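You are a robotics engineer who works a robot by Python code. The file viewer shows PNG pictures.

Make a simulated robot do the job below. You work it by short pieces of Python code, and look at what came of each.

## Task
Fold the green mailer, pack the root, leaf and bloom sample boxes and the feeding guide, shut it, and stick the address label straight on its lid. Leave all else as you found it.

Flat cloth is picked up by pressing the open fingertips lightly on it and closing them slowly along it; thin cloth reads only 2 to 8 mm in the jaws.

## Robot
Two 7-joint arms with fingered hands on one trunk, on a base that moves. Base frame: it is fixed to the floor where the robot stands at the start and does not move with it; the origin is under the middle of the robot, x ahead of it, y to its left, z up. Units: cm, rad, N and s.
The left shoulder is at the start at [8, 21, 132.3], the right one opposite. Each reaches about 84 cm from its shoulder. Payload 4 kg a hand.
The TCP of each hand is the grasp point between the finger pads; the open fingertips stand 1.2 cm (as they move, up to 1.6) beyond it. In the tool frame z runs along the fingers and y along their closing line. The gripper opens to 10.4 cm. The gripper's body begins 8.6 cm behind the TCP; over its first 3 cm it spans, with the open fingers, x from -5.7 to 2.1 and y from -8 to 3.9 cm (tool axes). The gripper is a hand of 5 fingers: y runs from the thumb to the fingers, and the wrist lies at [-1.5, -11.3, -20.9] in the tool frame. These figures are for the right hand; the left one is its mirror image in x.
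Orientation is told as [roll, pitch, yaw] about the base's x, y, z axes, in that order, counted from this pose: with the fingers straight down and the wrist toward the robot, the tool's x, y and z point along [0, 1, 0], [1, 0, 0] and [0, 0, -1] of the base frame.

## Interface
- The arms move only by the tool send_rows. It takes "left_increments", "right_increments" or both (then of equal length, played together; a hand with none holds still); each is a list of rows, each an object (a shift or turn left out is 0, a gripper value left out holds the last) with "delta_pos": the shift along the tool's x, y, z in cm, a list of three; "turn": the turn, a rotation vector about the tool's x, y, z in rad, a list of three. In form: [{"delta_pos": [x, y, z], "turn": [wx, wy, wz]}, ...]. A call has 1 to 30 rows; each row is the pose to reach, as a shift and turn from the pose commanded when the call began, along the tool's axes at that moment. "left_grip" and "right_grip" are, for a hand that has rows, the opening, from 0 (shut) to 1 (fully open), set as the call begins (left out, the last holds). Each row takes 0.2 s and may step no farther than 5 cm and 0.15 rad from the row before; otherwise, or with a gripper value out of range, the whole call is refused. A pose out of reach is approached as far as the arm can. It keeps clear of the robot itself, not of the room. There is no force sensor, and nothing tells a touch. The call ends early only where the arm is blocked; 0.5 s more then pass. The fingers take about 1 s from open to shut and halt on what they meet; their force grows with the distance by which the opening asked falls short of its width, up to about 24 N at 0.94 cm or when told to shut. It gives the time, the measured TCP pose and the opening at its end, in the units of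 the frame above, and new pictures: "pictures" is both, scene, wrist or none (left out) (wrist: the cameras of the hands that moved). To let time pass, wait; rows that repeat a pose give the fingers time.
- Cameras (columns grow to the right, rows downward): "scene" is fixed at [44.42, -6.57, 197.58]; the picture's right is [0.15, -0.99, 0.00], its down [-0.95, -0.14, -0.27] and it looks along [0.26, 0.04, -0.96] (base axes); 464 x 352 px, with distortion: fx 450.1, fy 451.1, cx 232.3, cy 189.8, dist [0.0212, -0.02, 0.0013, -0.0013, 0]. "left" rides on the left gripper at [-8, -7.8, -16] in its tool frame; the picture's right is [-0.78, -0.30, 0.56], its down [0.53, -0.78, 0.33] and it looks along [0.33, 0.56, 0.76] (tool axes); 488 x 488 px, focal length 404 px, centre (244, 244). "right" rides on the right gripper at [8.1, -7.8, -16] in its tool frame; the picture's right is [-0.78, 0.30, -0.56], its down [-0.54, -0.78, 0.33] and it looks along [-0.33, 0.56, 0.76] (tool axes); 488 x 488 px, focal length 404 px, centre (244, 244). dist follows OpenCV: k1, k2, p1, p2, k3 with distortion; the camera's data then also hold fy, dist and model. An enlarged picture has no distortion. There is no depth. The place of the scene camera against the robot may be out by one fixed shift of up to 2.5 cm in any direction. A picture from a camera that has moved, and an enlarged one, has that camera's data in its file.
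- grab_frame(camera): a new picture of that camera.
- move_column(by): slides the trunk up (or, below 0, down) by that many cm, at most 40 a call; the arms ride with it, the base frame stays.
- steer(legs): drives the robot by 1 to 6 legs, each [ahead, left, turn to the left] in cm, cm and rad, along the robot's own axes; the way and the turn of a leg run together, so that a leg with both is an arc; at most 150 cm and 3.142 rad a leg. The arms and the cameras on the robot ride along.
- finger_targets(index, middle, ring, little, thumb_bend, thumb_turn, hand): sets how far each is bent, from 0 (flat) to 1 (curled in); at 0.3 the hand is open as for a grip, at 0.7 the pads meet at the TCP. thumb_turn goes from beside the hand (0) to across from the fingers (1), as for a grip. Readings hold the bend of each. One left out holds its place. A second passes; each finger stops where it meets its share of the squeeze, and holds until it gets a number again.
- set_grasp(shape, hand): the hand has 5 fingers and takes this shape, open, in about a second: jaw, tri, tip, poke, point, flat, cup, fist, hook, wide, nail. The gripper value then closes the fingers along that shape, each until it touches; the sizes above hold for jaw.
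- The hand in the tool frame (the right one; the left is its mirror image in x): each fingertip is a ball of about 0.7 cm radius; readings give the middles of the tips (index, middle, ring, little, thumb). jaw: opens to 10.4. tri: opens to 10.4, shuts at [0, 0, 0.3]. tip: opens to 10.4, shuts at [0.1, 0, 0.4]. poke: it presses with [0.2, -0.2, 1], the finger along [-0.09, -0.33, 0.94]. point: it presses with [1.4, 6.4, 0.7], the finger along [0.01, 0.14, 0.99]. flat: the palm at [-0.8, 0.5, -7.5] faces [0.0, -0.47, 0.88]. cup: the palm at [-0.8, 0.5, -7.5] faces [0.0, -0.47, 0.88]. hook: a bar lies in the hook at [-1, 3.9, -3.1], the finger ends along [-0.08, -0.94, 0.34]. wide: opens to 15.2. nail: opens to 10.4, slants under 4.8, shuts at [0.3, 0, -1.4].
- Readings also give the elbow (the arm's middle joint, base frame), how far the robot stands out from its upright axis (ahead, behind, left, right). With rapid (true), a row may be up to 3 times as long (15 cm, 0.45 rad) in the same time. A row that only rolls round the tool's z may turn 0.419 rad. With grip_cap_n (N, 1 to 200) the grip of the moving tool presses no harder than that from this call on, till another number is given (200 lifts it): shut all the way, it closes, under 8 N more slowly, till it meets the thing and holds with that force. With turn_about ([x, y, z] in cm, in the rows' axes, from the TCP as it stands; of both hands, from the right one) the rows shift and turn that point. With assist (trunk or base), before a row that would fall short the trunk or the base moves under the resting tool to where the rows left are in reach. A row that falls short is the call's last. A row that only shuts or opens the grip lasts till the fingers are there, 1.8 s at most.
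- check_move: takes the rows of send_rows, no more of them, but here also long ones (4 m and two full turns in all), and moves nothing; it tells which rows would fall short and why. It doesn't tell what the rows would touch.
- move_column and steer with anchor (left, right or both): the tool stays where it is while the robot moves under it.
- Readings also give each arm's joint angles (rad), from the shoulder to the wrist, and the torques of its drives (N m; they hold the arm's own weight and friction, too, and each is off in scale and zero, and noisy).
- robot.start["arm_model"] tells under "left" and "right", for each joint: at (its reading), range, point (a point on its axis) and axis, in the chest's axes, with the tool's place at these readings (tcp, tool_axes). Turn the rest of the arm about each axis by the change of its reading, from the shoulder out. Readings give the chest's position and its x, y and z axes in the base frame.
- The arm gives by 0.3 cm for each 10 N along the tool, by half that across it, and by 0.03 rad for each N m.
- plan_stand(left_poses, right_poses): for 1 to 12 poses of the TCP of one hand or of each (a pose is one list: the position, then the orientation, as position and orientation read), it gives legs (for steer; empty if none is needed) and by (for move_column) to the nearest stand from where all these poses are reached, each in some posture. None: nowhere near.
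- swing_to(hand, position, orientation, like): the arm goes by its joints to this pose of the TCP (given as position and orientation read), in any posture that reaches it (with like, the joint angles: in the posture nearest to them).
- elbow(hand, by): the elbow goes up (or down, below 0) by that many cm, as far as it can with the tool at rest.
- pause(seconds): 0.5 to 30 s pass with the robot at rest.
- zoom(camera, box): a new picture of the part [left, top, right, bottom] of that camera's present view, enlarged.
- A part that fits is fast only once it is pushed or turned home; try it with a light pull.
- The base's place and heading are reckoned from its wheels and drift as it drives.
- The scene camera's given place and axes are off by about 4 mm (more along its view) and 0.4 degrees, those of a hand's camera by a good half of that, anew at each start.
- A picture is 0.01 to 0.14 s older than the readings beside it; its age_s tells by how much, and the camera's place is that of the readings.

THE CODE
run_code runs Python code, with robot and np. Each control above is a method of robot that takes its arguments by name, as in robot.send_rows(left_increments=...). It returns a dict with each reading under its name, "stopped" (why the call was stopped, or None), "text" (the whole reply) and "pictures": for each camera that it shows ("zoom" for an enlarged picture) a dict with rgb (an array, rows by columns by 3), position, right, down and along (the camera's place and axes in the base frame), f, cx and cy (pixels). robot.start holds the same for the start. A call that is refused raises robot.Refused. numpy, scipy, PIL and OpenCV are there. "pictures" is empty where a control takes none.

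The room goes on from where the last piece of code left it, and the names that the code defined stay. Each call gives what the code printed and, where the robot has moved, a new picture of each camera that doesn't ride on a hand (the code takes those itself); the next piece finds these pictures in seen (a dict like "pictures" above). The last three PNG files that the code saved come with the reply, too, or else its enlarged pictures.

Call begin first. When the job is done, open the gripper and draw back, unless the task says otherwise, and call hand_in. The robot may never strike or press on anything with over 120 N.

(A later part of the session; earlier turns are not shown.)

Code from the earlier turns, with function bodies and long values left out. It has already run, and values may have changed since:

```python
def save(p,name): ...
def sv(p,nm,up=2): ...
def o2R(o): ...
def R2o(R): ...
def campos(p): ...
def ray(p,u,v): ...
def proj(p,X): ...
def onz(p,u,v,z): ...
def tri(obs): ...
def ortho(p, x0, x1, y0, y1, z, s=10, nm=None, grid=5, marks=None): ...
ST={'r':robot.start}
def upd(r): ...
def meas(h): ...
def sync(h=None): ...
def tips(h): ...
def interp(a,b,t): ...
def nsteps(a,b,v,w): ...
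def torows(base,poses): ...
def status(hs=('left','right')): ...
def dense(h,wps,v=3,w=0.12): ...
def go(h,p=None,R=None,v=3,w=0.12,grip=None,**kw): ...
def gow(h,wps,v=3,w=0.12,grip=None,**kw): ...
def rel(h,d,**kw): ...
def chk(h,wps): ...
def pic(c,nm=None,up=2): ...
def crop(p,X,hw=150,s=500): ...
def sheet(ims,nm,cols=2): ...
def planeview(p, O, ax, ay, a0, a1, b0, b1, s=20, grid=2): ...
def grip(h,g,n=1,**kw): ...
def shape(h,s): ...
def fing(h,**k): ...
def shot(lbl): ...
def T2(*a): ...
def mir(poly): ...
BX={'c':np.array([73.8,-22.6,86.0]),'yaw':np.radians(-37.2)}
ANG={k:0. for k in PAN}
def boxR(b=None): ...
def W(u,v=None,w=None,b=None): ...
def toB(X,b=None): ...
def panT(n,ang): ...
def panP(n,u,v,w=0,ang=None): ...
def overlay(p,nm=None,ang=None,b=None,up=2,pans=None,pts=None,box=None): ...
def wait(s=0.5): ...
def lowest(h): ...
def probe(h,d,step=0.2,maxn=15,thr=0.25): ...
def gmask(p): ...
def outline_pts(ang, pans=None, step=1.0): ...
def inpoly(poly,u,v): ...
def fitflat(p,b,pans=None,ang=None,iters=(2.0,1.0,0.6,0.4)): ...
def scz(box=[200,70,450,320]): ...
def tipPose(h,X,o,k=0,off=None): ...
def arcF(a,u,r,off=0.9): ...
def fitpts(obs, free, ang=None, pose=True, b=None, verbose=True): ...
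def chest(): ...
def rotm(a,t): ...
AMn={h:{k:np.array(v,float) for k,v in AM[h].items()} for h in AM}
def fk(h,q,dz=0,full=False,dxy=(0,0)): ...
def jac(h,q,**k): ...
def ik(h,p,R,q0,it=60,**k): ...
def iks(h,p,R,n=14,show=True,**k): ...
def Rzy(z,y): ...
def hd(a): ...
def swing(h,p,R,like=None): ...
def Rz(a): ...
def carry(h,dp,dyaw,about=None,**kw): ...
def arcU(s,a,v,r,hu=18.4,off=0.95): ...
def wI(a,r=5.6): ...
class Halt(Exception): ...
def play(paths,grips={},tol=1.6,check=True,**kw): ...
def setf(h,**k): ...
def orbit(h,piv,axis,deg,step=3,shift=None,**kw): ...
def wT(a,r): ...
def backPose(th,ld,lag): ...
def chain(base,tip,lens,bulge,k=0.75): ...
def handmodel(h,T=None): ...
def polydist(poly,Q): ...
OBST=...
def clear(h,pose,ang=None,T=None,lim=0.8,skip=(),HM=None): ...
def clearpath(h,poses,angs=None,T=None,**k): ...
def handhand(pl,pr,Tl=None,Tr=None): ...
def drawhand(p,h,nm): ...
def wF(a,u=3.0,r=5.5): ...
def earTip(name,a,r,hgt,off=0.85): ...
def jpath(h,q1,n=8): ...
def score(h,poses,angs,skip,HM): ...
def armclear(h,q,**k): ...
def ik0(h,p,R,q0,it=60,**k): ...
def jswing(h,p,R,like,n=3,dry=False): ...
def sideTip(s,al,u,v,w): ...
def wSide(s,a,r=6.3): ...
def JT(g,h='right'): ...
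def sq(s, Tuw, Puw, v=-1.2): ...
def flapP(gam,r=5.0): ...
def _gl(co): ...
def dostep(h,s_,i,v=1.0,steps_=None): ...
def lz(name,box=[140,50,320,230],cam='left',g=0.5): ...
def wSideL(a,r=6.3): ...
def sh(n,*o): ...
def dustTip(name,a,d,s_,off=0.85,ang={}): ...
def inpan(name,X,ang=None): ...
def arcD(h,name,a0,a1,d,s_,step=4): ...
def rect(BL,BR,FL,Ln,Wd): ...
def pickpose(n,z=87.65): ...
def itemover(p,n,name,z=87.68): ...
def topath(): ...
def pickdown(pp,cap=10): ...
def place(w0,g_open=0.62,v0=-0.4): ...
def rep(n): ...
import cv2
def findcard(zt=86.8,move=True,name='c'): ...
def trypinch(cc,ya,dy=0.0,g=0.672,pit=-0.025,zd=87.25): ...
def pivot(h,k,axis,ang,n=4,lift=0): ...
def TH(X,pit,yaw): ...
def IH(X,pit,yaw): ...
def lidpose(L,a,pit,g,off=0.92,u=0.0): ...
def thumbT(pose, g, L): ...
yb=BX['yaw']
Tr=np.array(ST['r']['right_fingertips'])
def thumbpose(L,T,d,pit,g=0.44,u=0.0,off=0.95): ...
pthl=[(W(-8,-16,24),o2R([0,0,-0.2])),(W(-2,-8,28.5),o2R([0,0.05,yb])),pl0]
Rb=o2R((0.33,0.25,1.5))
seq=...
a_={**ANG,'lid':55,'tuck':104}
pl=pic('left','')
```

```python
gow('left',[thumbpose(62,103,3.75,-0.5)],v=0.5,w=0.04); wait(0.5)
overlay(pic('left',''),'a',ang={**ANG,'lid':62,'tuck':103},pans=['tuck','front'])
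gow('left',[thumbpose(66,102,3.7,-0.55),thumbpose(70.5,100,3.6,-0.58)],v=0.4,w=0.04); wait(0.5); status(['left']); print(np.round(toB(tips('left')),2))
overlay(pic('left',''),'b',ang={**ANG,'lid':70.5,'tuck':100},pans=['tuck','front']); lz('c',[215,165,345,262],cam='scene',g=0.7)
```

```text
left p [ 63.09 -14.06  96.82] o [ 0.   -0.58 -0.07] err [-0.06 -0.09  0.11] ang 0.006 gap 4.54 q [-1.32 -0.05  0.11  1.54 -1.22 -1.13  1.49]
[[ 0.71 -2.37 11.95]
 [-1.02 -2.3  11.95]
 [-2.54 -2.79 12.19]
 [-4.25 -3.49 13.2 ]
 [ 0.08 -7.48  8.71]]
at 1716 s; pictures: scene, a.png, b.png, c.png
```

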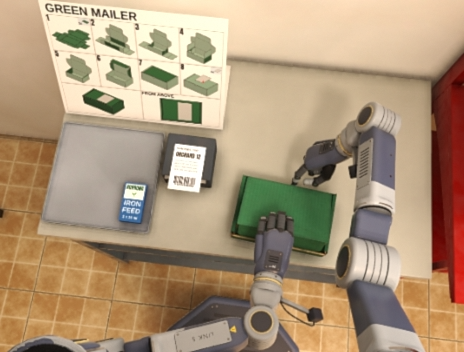

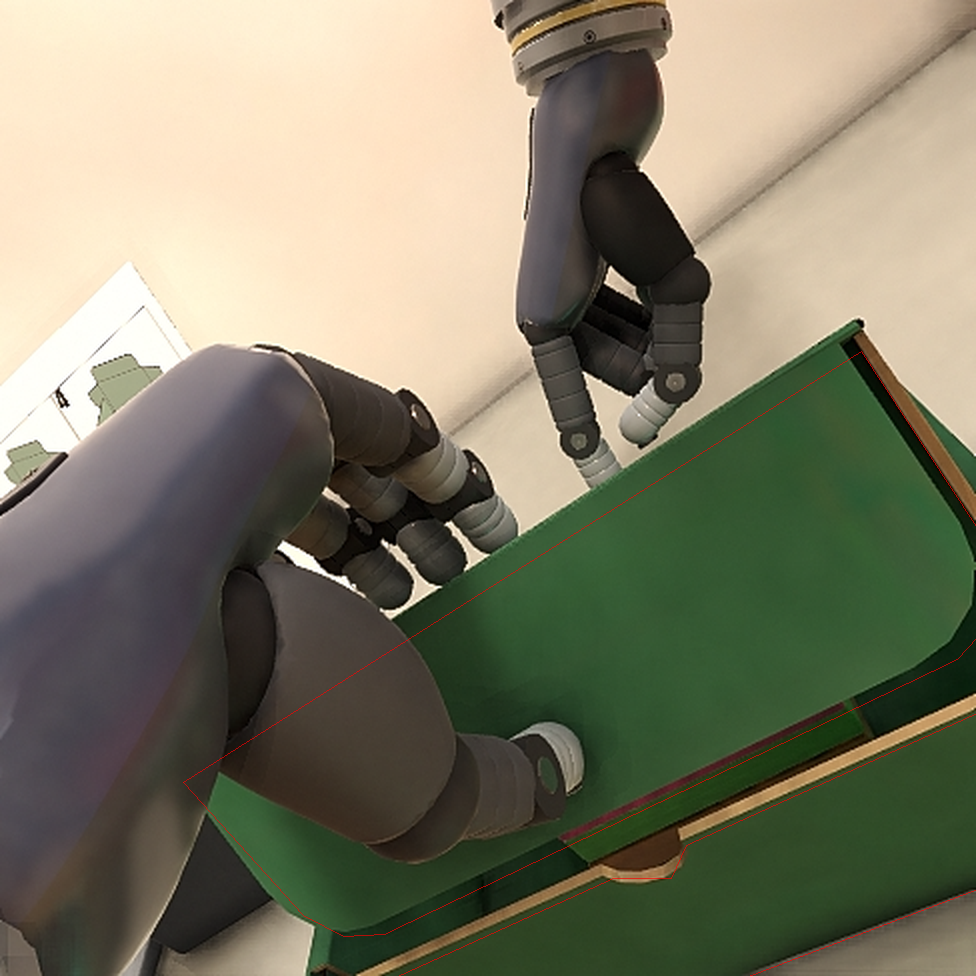

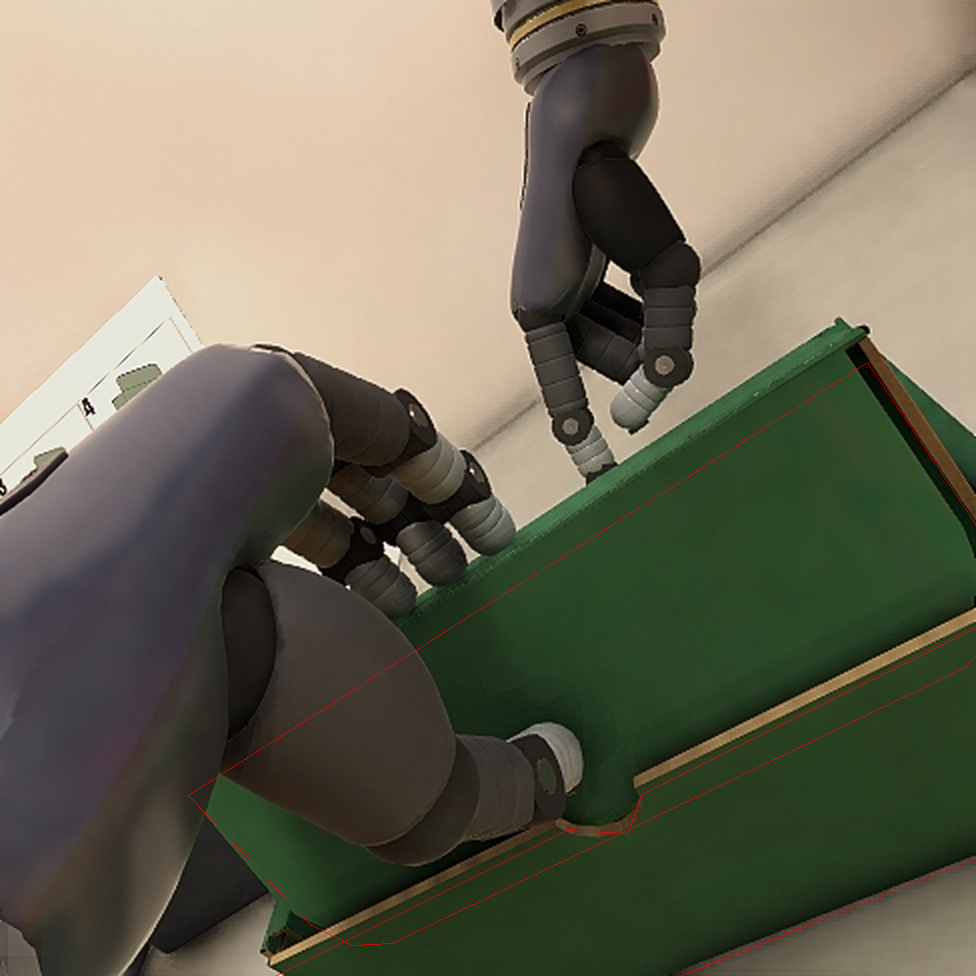

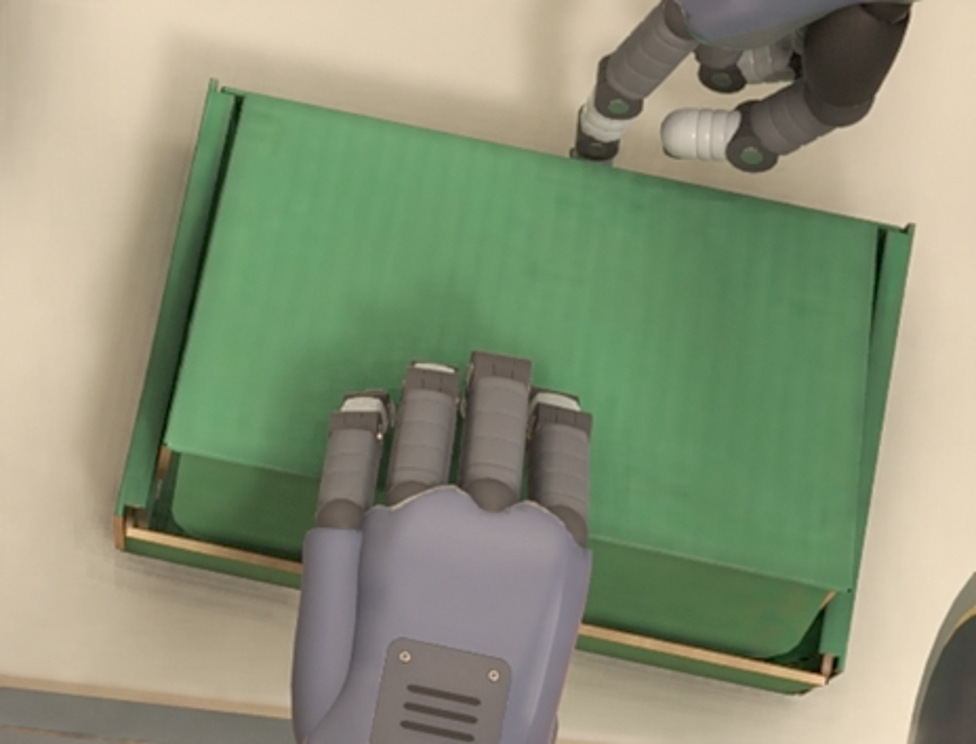

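```python
gow('left',[lidpose(72,3.25,-0.45,0.44),lidpose(78,3.1,-0.25,0.44)],v=0.4,w=0.04); wait(0.5); pic('left','a')
gow('left',[lidpose(85,3,-0.14,0.44),lidpose(89,3,-0.1,0.44)],v=0.4,w=0.04); wait(0.5); status(['left']); print(np.round(toB(tips('left')),2))
probe('left',[0,0,-1],step=0.15,maxn=5,thr=0.2); pic('left','b'); lz('c',[215,165,345,262],cam='scene',g=0.7)
```

```text
left p [ 61.49 -13.72  94.75] o [ 0.   -0.11 -0.07] err [-0.07  0.14  0.08] ang 0.009 gap 4.58 q [-1.2   0.07  0.19  1.64 -0.63 -1.26  0.99]
[[ 0.48 -3.71  8.49]
 [-1.24 -3.83  8.52]
 [-2.81 -3.7   8.96]
 [-4.37 -3.7  10.12]
 [-0.15 -9.73  7.95]]
-94.52 e -0.15 [-94.56 -94.64 -95.02 -96.19 -94.02] [-0.32  5.48  0.22  5.43 -0.52  0.38  0.01]
-94.37 e -0.16 [-94.42 -94.42 -94.88 -96.05 -93.88] [-0.34  5.86  0.15  5.37 -0.46  0.66 -0.03]
-94.22 e -0.05 [-94.16 -94.24 -94.63 -95.8  -93.61] [ 0.28  5.41 -0.01  5.49 -0.49  0.45 -0.02]
-94.07 e -0.16 [-94.12 -94.2  -94.59 -95.76 -93.57] [ 0.23  5.35 -0.16  5.34 -0.47  0.47  0.02]
-93.92 e -0.07 [-93.88 -94.04 -94.34 -95.51 -93.34] [-0.35  5.45 -0.18  5.15 -0.52  0.62  0.02]
at 1724 s; pictures: scene, a.png, b.png, c.png
```

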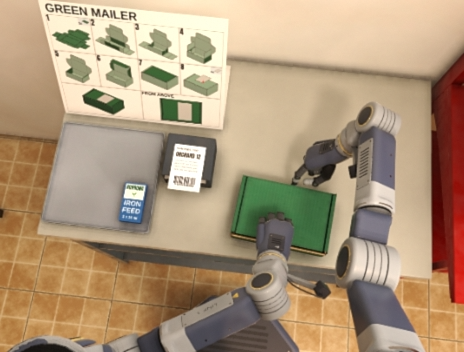

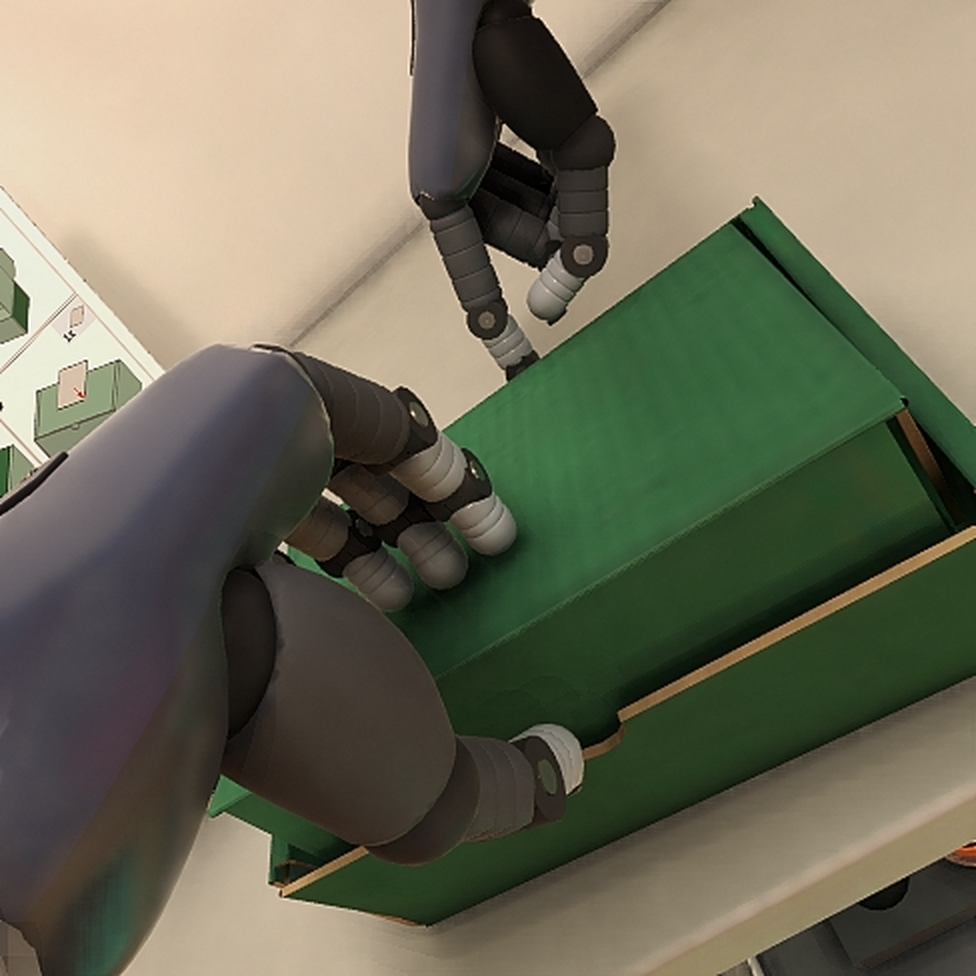

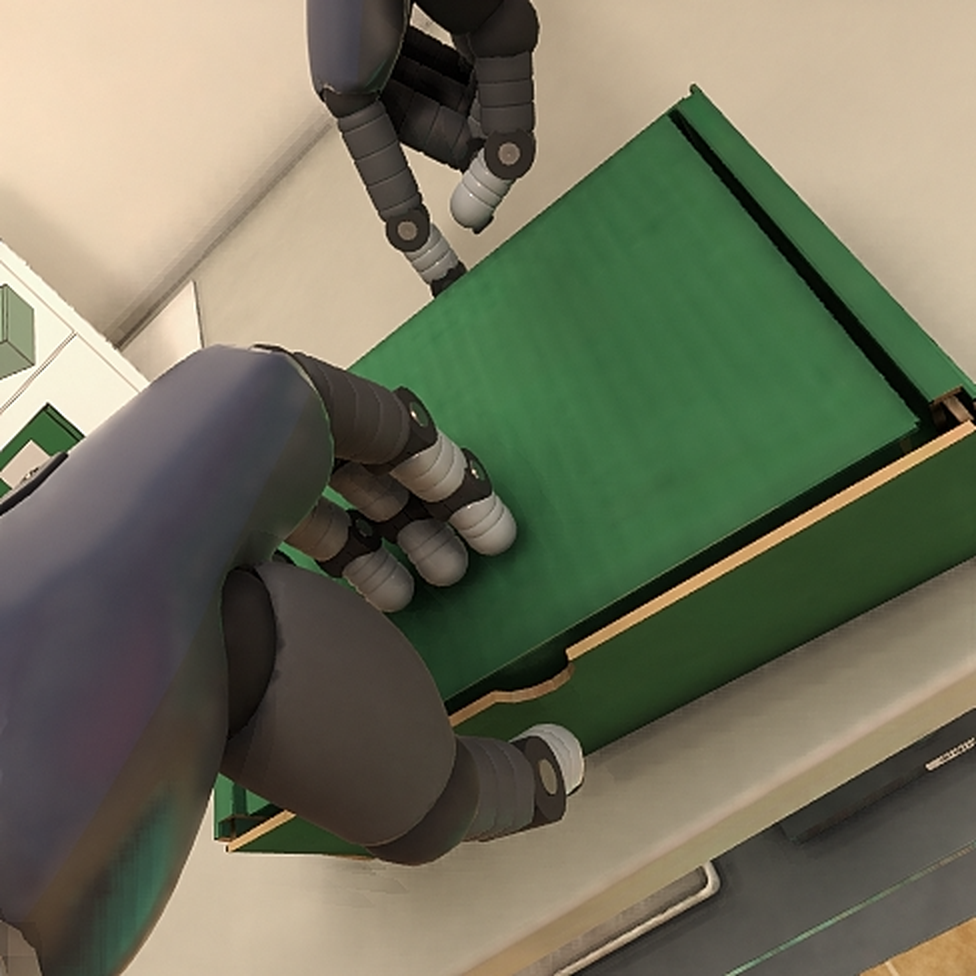

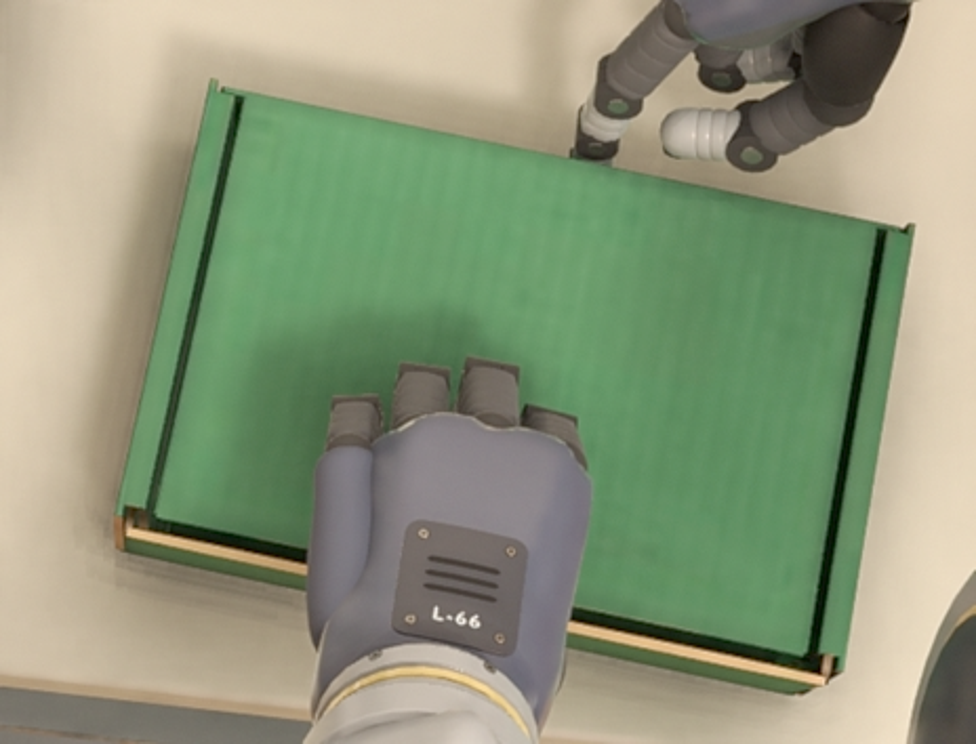

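```python
probe('left',[0,0,-1],step=0.15,maxn=4,thr=0.17); wait(1.0); lz('a',[330,130,488,290],g=0.7)
rel('left',[0,0,1.5],v=0.3); rel('left',[-1,0,3],v=1); wait(3); pl=pic('left','b'); lz('c',[215,165,345,262],cam='scene',g=0.7)
```

```text
-93.77 e -0.14 [-93.8  -93.89 -94.26 -95.42 -93.26] [-0.41  6.13  0.07  5.46 -0.4   0.5  -0.03]
-93.62 e -0.28 [-93.77 -93.88 -94.25 -95.41 -93.24] [-0.42  4.18 -0.25  3.94 -0.18  0.28  0.02]
at 1731 s; pictures: scene, a.png, b.png, c.png
```

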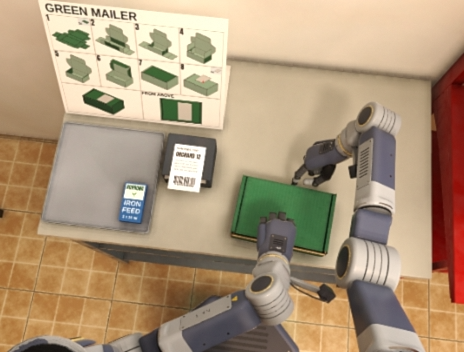

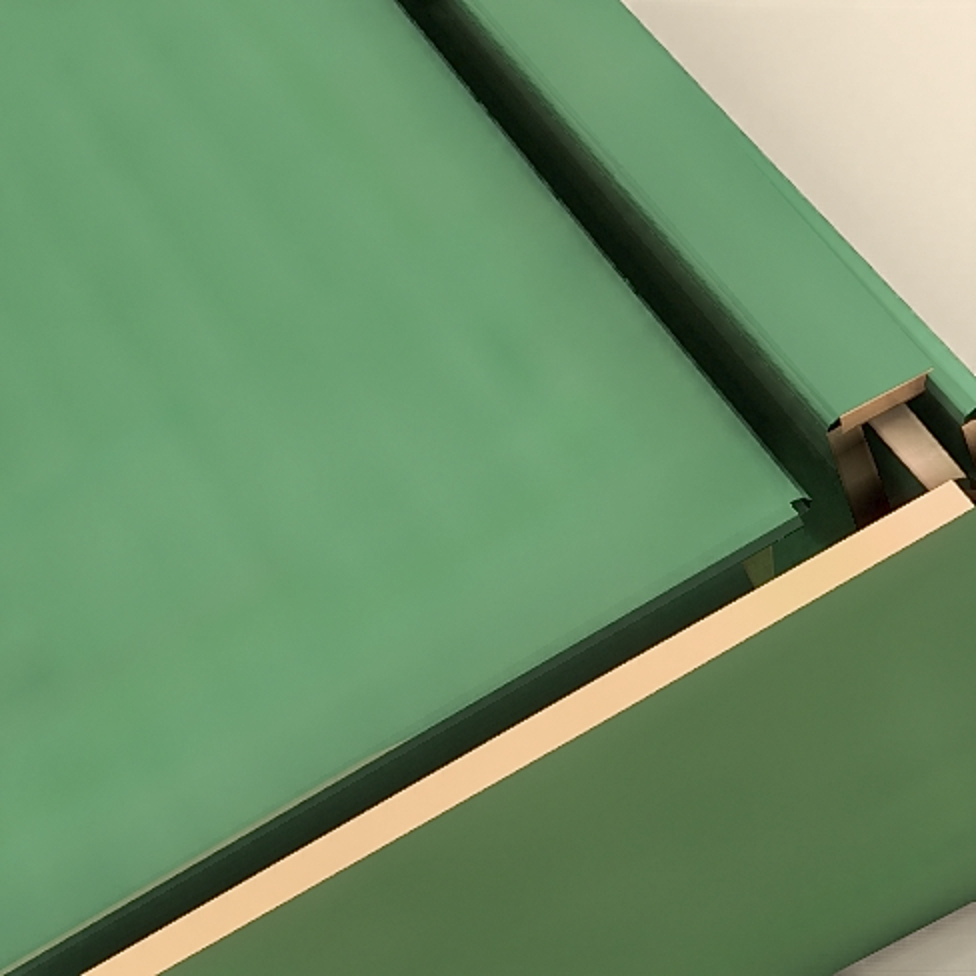

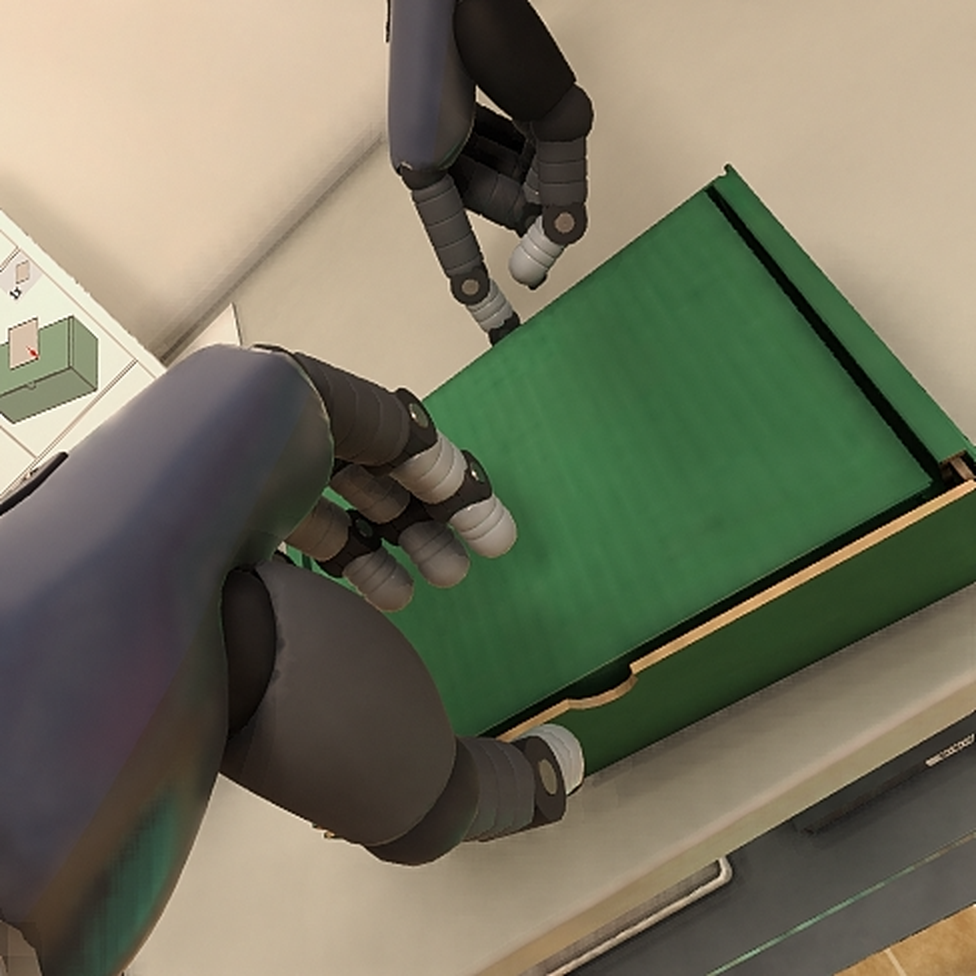

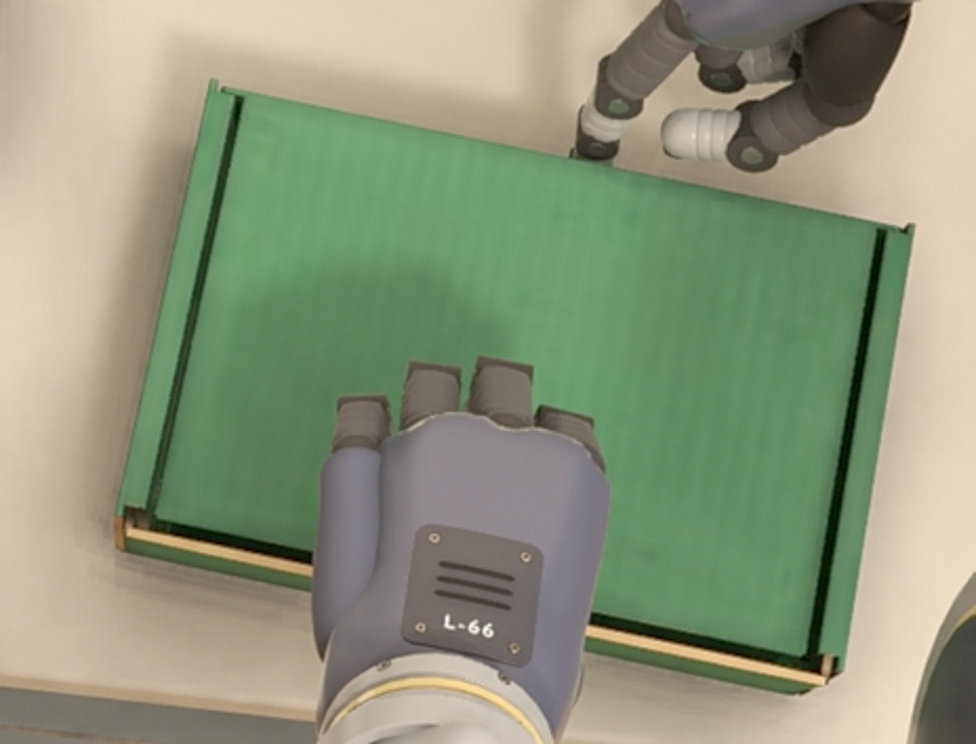

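```python
ANG['lid']=92; ANG['tuck']=86; ANG['dustL']=88; ANG['dustR']=88
gow('right',[tipPose('right',W(1.5,9.8,5.5),Rb,off=Tr[0]),tipPose('right',W(14,9,13),o2R([0.15,0.1,1.25]),off=Tr[0])],v=1.5)
gow('left',[(W(0,-8,15),o2R([0,-0.1,yb])),(np.array([62,17,102.]),o2R([0,-0.45,-0.1]))],v=2.5); wait(0.5)
pl=pic('left','a'); lz('b',[150,82,215,130],cam='scene',g=0.9); lz('c',[150,125,230,200],cam='scene',g=0.7)
```

```text
at 1739 s; pictures: scene, a.png, b.png, c.png
```

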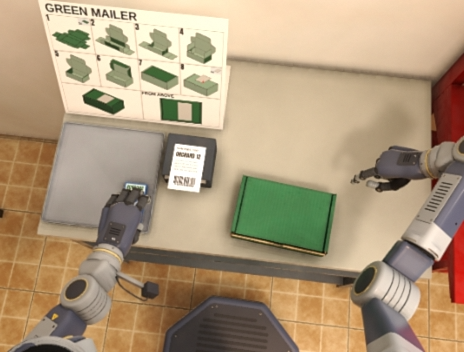

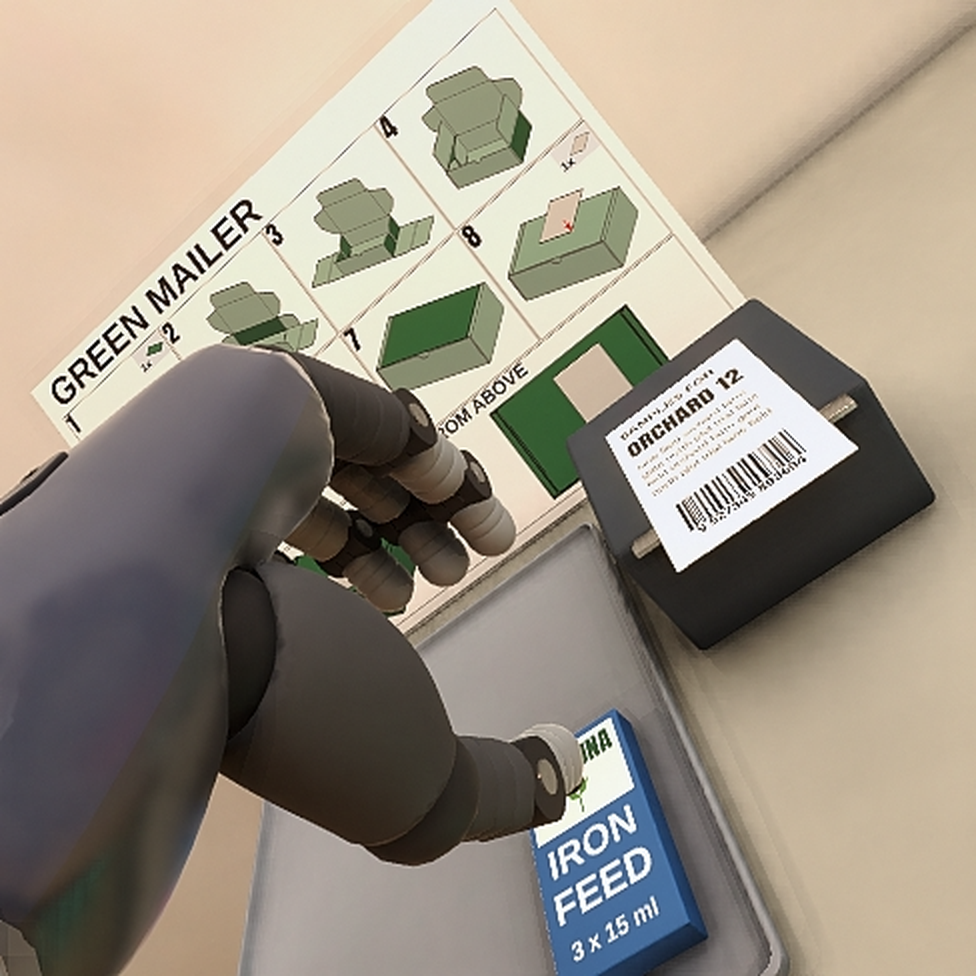

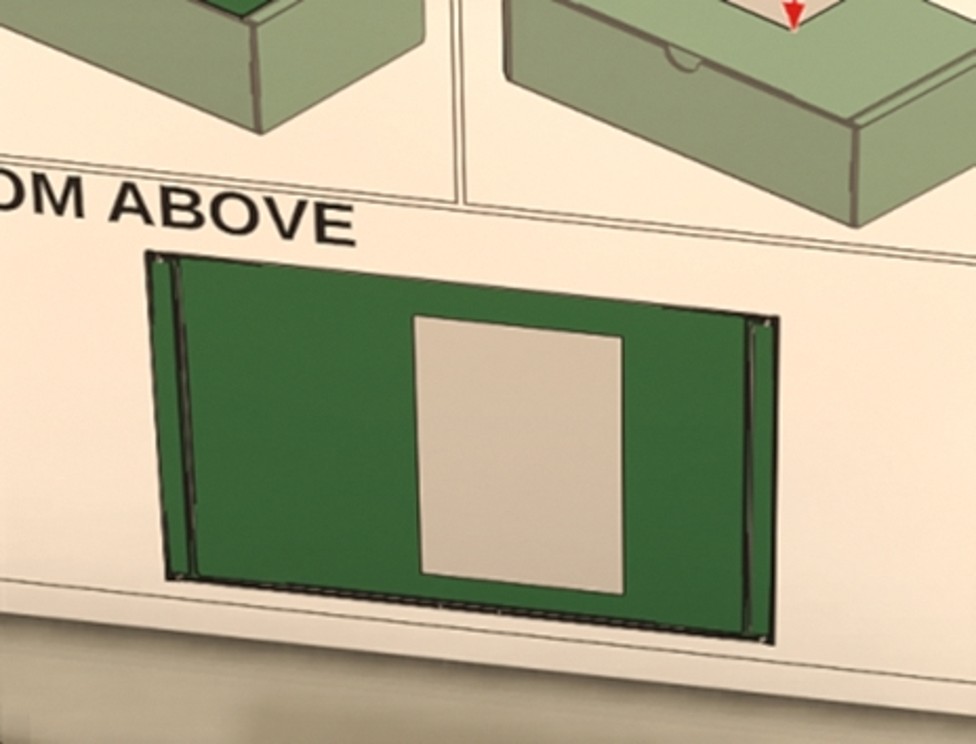

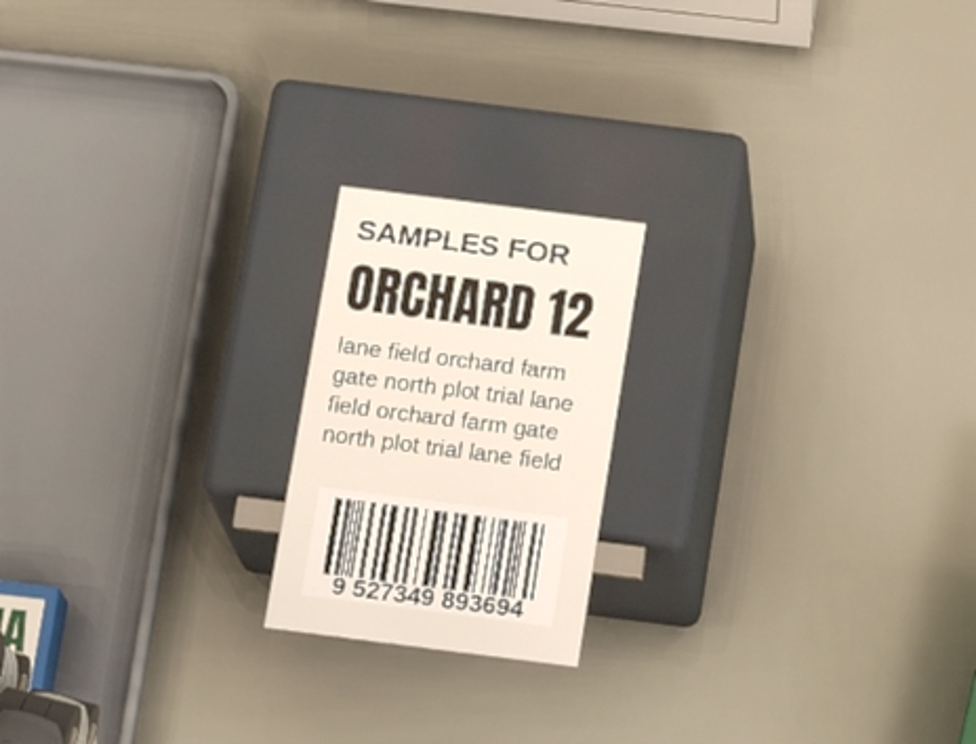

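```python
H=cv2.getPerspectiveTransform(np.float32([[147,251],[779,317],[774,644],[167,580]]),np.float32([[-11.3,7.2],[11.3,7.2],[11.3,-7.2],[-11.3,-7.2]]))
Lp=cv2.perspectiveTransform(np.float32([[[414,316],[622,338],[624,594],[421,572]]]),H)[0]; print(np.round(Lp,2),Lp.mean(0))
zs=lz('c',[150,125,230,200],cam='scene',g=0.7); s=zs['rgb'].shape[1]/976
spx=np.array([[340,186],[646,223],[578,667],[264,628]])*s; lpx=np.array([[606,433],[739,339],[858,446],[677,573]])/2
LC=np.array([tri([(zs,*a),(pl,*b)]) if not isinstance(tri([(zs,*a),(pl,*b)]),tuple) else tri([(zs,*a),(pl,*b)])[0] for a,b in zip(spx,lpx)]); print(LC)
print([onz(pl,*b,93.5) for b in lpx]); print(OBST); status(['left'])
```

```text
[[-1.78  5.62]
 [ 5.69  5.61]
 [ 5.73 -5.64]
 [-1.8  -5.61]] [ 1.96 -0.  ]
[[81.37 14.29 93.76]
 [81.63  6.77 93.37]
 [70.07  6.65 93.82]
 [69.92 14.19 93.81]]
[array([81.77, 14.15, 93.5 ]), array([81.35,  6.69, 93.5 ]), array([70.47,  6.62, 93.5 ]), array([70.28, 14.2 , 93.5 ])]
{'dispenser': ([72.6, 4.4, 86], [85, 16.7, 94.2]), 'shelf1': ([53.3, -120, 88], [115, -53.3, 93.7]), 'shelf2': ([53.3, -120, 126], [115, -53.3, 132.2]), 'table': ([57.6, -52.3, 82], [114, 46, 86.0]), 'poster': ([90, 3.5, 86], [112, 46, 125]), 'label': ([69.8, 6.5, 92.8], [75, 14.5, 94.6]), 'tray': ([60, 17.5, 86], [87, 46, 89.5])}
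left p [ 62.07  16.89 101.82] o [-0.   -0.45 -0.1 ] err [ 0.07 -0.11 -0.18] ang 0.005 gap 4.61 q [-0.97 -0.96  0.58  2.14 -0.51 -0.39  1.13]
at 1739 s; pictures: c.png
```

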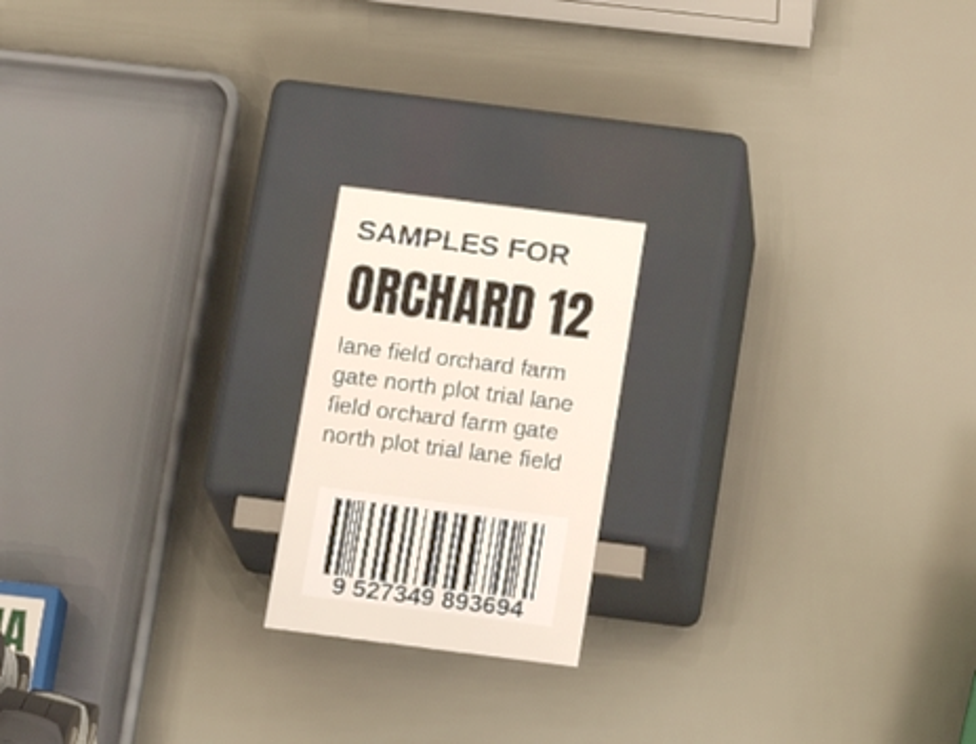

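```python
def RL(yaw,dn,hy=0.0):   # label heading, tilt down, hand heading relative to label
    return Rz(yaw)@rotm(np.array([0,1.,0]),dn)@Rzy(hd(hy),[0,0,-1])
print(RL(0,0))
rng=np.random.default_rng(1); lo,hi=AMn['left']['range'].T
for hy in [0,-0.4]:
    sols=[]
    for k in range(14):
        q0=np.array([rng.uniform(-1,1),rng.uniform(-0.5,0.8),rng.uniform(-1,1),1.8,rng.uniform(-2.5,2.5),rng.uniform(-1,1),rng.uniform(-2.5,2.5)])
        qa,e,m=ik0('left',np.array([70.85,10.45,93.6]),RL(0,0,hy),q0)
        if e>0.2: continue
        q=qa; mm=m; ee=0
        for t in np.linspace(0,1,6)[1:]:
            q,e,m=ik0('left',np.array([67,10.45,99])*(1-t)+np.array([64,-15.9,98])*t,RL(yb*t,0.36*t,hy),q); mm=min(mm,m); ee=max(ee,e)
        sols.append((round(float(mm),2),round(float(ee),1),np.round(qa,1).tolist(),np.round(q,1).tolist(),np.round(fk('left',qa,full=True)[2][3]).tolist()))
    sols.sort(reverse=True); print(hy); [print('  ',s_) for s_ in sols[:6]]
print(AMn['left']['range'].T)
```

```text
[[ 0.  0.  1.]
 [-1.  0.  0.]
 [ 0. -1.  0.]]
0
   (0.55, 0.0, [-0.7, -0.3, 0.2, 1.6, -0.6, -0.5, -2.3], [-0.9, 0.2, -0.2, 1.5, -0.4, -1.5, -2.1], [23.0, 21.0, 111.0])
   (0.55, 0.0, [-0.8, -0.3, 0.3, 1.6, -0.6, -0.6, -2.2], [-1.0, 0.2, -0.1, 1.5, -0.5, -1.5, -2.1], [23.0, 22.0, 111.0])
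   (0.19, 0.0, [-0.8, -0.3, 0.3, 1.6, 2.5, 0.6, 0.9], [-1.1, 0.2, -0.0, 1.5, 2.7, 1.4, 1.0], [24.0, 22.0, 111.0])
   (0.17, 0.0, [-0.7, -0.3, 0.3, 1.6, 2.5, 0.5, 0.9], [-1.0, 0.2, -0.1, 1.5, 2.7, 1.5, 1.0], [23.0, 21.0, 111.0])
   (0.15, 0.0, [-0.6, -0.3, 0.2, 1.6, 2.6, 0.5, 0.8], [-0.9, 0.2, -0.3, 1.5, 2.7, 1.5, 1.0], [23.0, 20.0, 110.0])
   (0.1, 0.0, [-0.4, -0.3, 0.0, 1.6, 2.6, 0.5, 0.7], [-0.7, 0.3, -0.5, 1.5, 2.8, 1.5, 1.1], [22.0, 18.0, 110.0])
-0.4
   (0.35, 0.0, [-1.4, -0.7, 0.7, 1.6, -0.0, -0.3, -2.5], [-1.5, 0.0, 0.6, 1.7, -0.2, -1.2, -2.7], [28.0, 33.0, 115.0])
   (0.04, 0.0, [0.9, -0.4, -0.5, 1.6, 0.8, -0.8, 1.8], [1.2, -1.1, -1.1, 1.7, -0.5, -0.8, 2.4], [24.0, 5.0, 111.0])
   (0.0, 17.6, [0.3, -0.3, -0.1, 1.6, -2.3, 0.7, -1.1], [0.4, 0.3, -1.6, 1.7, -2.9, 1.2, 0.8], [22.0, 11.0, 110.0])
   (0.0, 17.5, [0.2, -0.3, -0.0, 1.6, -2.3, 0.7, -1.1], [0.4, 0.2, -1.5, 1.8, -2.9, 1.2, 0.8], [22.0, 12.0, 110.0])
   (0.0, 17.4, [0.2, -0.3, -0.0, 1.6, -2.3, 0.7, -1.1], [0.3, 0.2, -1.4, 1.8, -2.9, 1.2, 0.7], [22.0, 12.0, 110.0])
   (0.0, 17.3, [0.1, -0.3, 0.0, 1.6, -2.3, 0.6, -1.0], [0.2, 0.1, -1.2, 1.8, -2.9, 1.2, 0.6], [22.0, 13.0, 110.0])
[[-1.87 -1.15 -2.57  0.03 -2.86 -2.01 -3.  ]
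 [ 1.87  2.16  2.57  2.57  2.86  2.01  3.  ]]
at 1739 s; pictures: none, as the robot has not moved
```

```python
go('left',[60,14,108],None,v=2); shape('left','tri'); grip('left',0.25,grip_cap_n=12); print(np.round(ST['r']['left_fingertips'],2).tolist())
jswing('left',[62,11,104],RL(0,0.15),[-0.7,-0.3,0.2,1.7,-0.6,-0.6,-2.3],dry=True)
```

```text
[[-0.88, 2.05, 0.4], [0.88, 1.87, 0.42], [2.52, -0.69, -5.59], [3.56, -0.75, -6.23], [0.0, -2.08, 0.31]]
target q [-0.71 -0.6   0.17  2.22 -0.37 -0.99 -2.44] err 0.00 margin 0.34 elbow [ 18.    25.79 114.63]
  left clear: ok
  arm [{}, {}, {}, {}, {}] minz 104.0
  hands (39.3, 'little1', 'index2')
at 1743 s; pictures: scene
```

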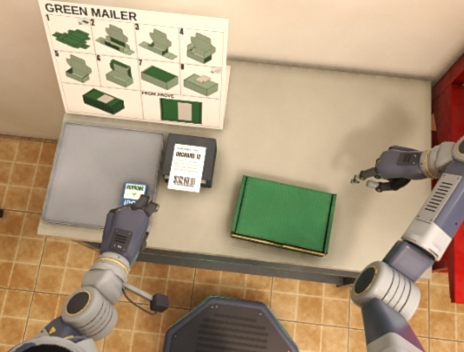

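```python
jswing('left',[62,11,104],RL(0,0.15),[-0.7,-0.3,0.2,1.7,-0.6,-0.6,-2.3],n=4)
pa=pic('left','a')
pth=[(np.array([65,10.45,93.7]),RL(0,0.0))]
clearpath('left',dense('left',pth+[(np.array([70.85,10.45,93.7]),RL(0,0))],0.7),lim=2.0,skip=('label',))
gow('left',pth,v=1.5); wait(0.5); status(['left']); pb=pic('left','b')
```

```text
target q [-0.71 -0.6   0.17  2.22 -0.37 -0.99 -2.44] err 0.00 margin 0.34 elbow [ 18.    25.79 114.63]
  left clear: ok
  arm [{}, {}, {}, {}, {}] minz 104.0
  hands (39.3, 'little1', 'index2')
  left clear: index3-dispenser 0.6@24, middle3-dispenser 0.6@24, thumb3-dispenser 1.4@24, middle2-dispenser 1.4@24, index2-dispenser 1.8@24
left p [65.09 10.42 93.72] o [-0.64  1.57  2.5 ] err [ 0.09 -0.03  0.02] ang 0.005 gap 2.53 q [-0.61 -0.52  0.09  1.75 -0.8  -0.54 -2.05]
at 1752 s; pictures: scene, a.png, b.png
```

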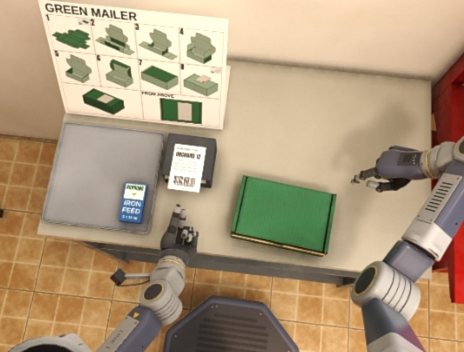

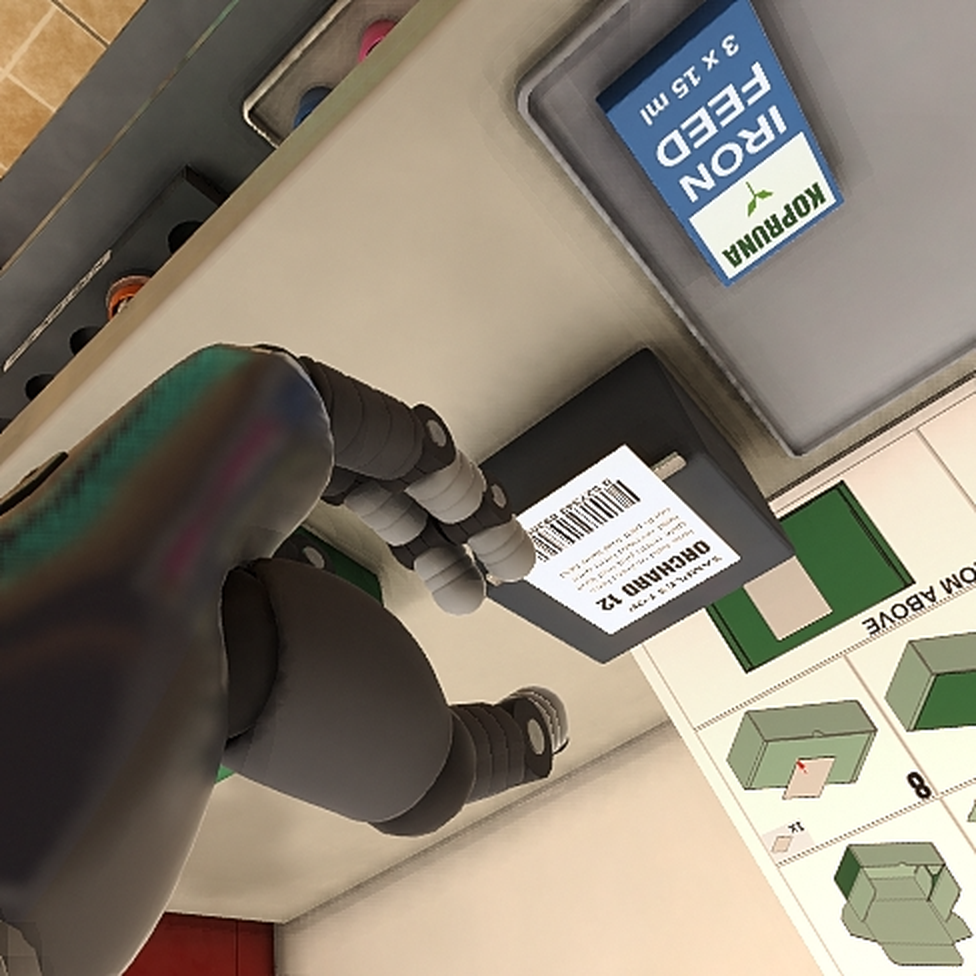

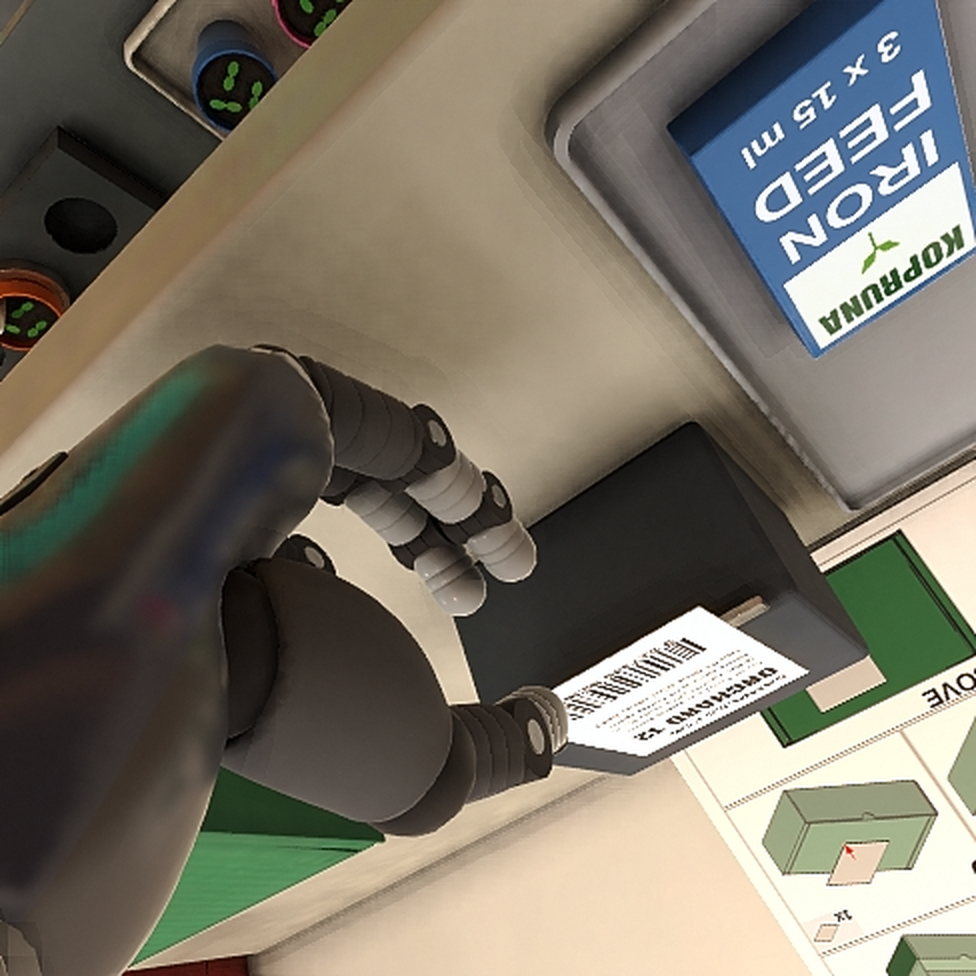

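```python
print('NL',T2((pa,625,445),(pb,698,606)),T2((pa,625,445),(pb,698,606),(pl,677,573)))
print('FL',T2((pa,741,559),(pb,808,672),(pl,606,433)))
print('FR',T2((pa,611,634),(pb,647,755),(pl,739,339)))
print('bar',T2((pa,680,452),(pb,762,596)),'foot',T2((pa,648,348),(pb,694,422)))
```

```text
NL (array([70.69, 13.78, 93.32]), [0.01, 0.01]) (array([70.03, 14.  , 93.72]), [0.17, 0.14, 0.15])
FL (array([81.51, 14.01, 93.63]), [0.1, 0.09, 0.11])
FR (array([81.36,  6.66, 93.64]), [0.17, 0.06, 0.14])
bar (array([73.15, 15.11, 93.08]), [0.0, 0.0]) foot (array([74.16, 15.91, 85.99]), [0.0, 0.0])
at 1752 s; pictures: none, as the robot has not moved
```

```python
go('left',[70.85,10.35,93.55],RL(0,0),v=0.8); wait(0.5); status(['left']); print(np.round(tips('left')[[0,1,4]],2))
pc_=pic('left','a'); z_=lz('b',[220,230,400,410],g=0.8); lz('c',[150,145,230,220],cam='scene',g=0.7)
```

```text
left p [70.87 10.41 93.61] o [-0.66  1.57  2.48] err [0.02 0.06 0.06] ang 0.006 gap 2.53 q [-0.7  -0.34  0.27  1.64 -0.59 -0.54 -2.27]
[[71.27 11.29 91.56]
 [71.26  9.5  91.57]
 [71.19 10.4  95.69]]
at 1755 s; pictures: scene, a.png, b.png, c.png
```

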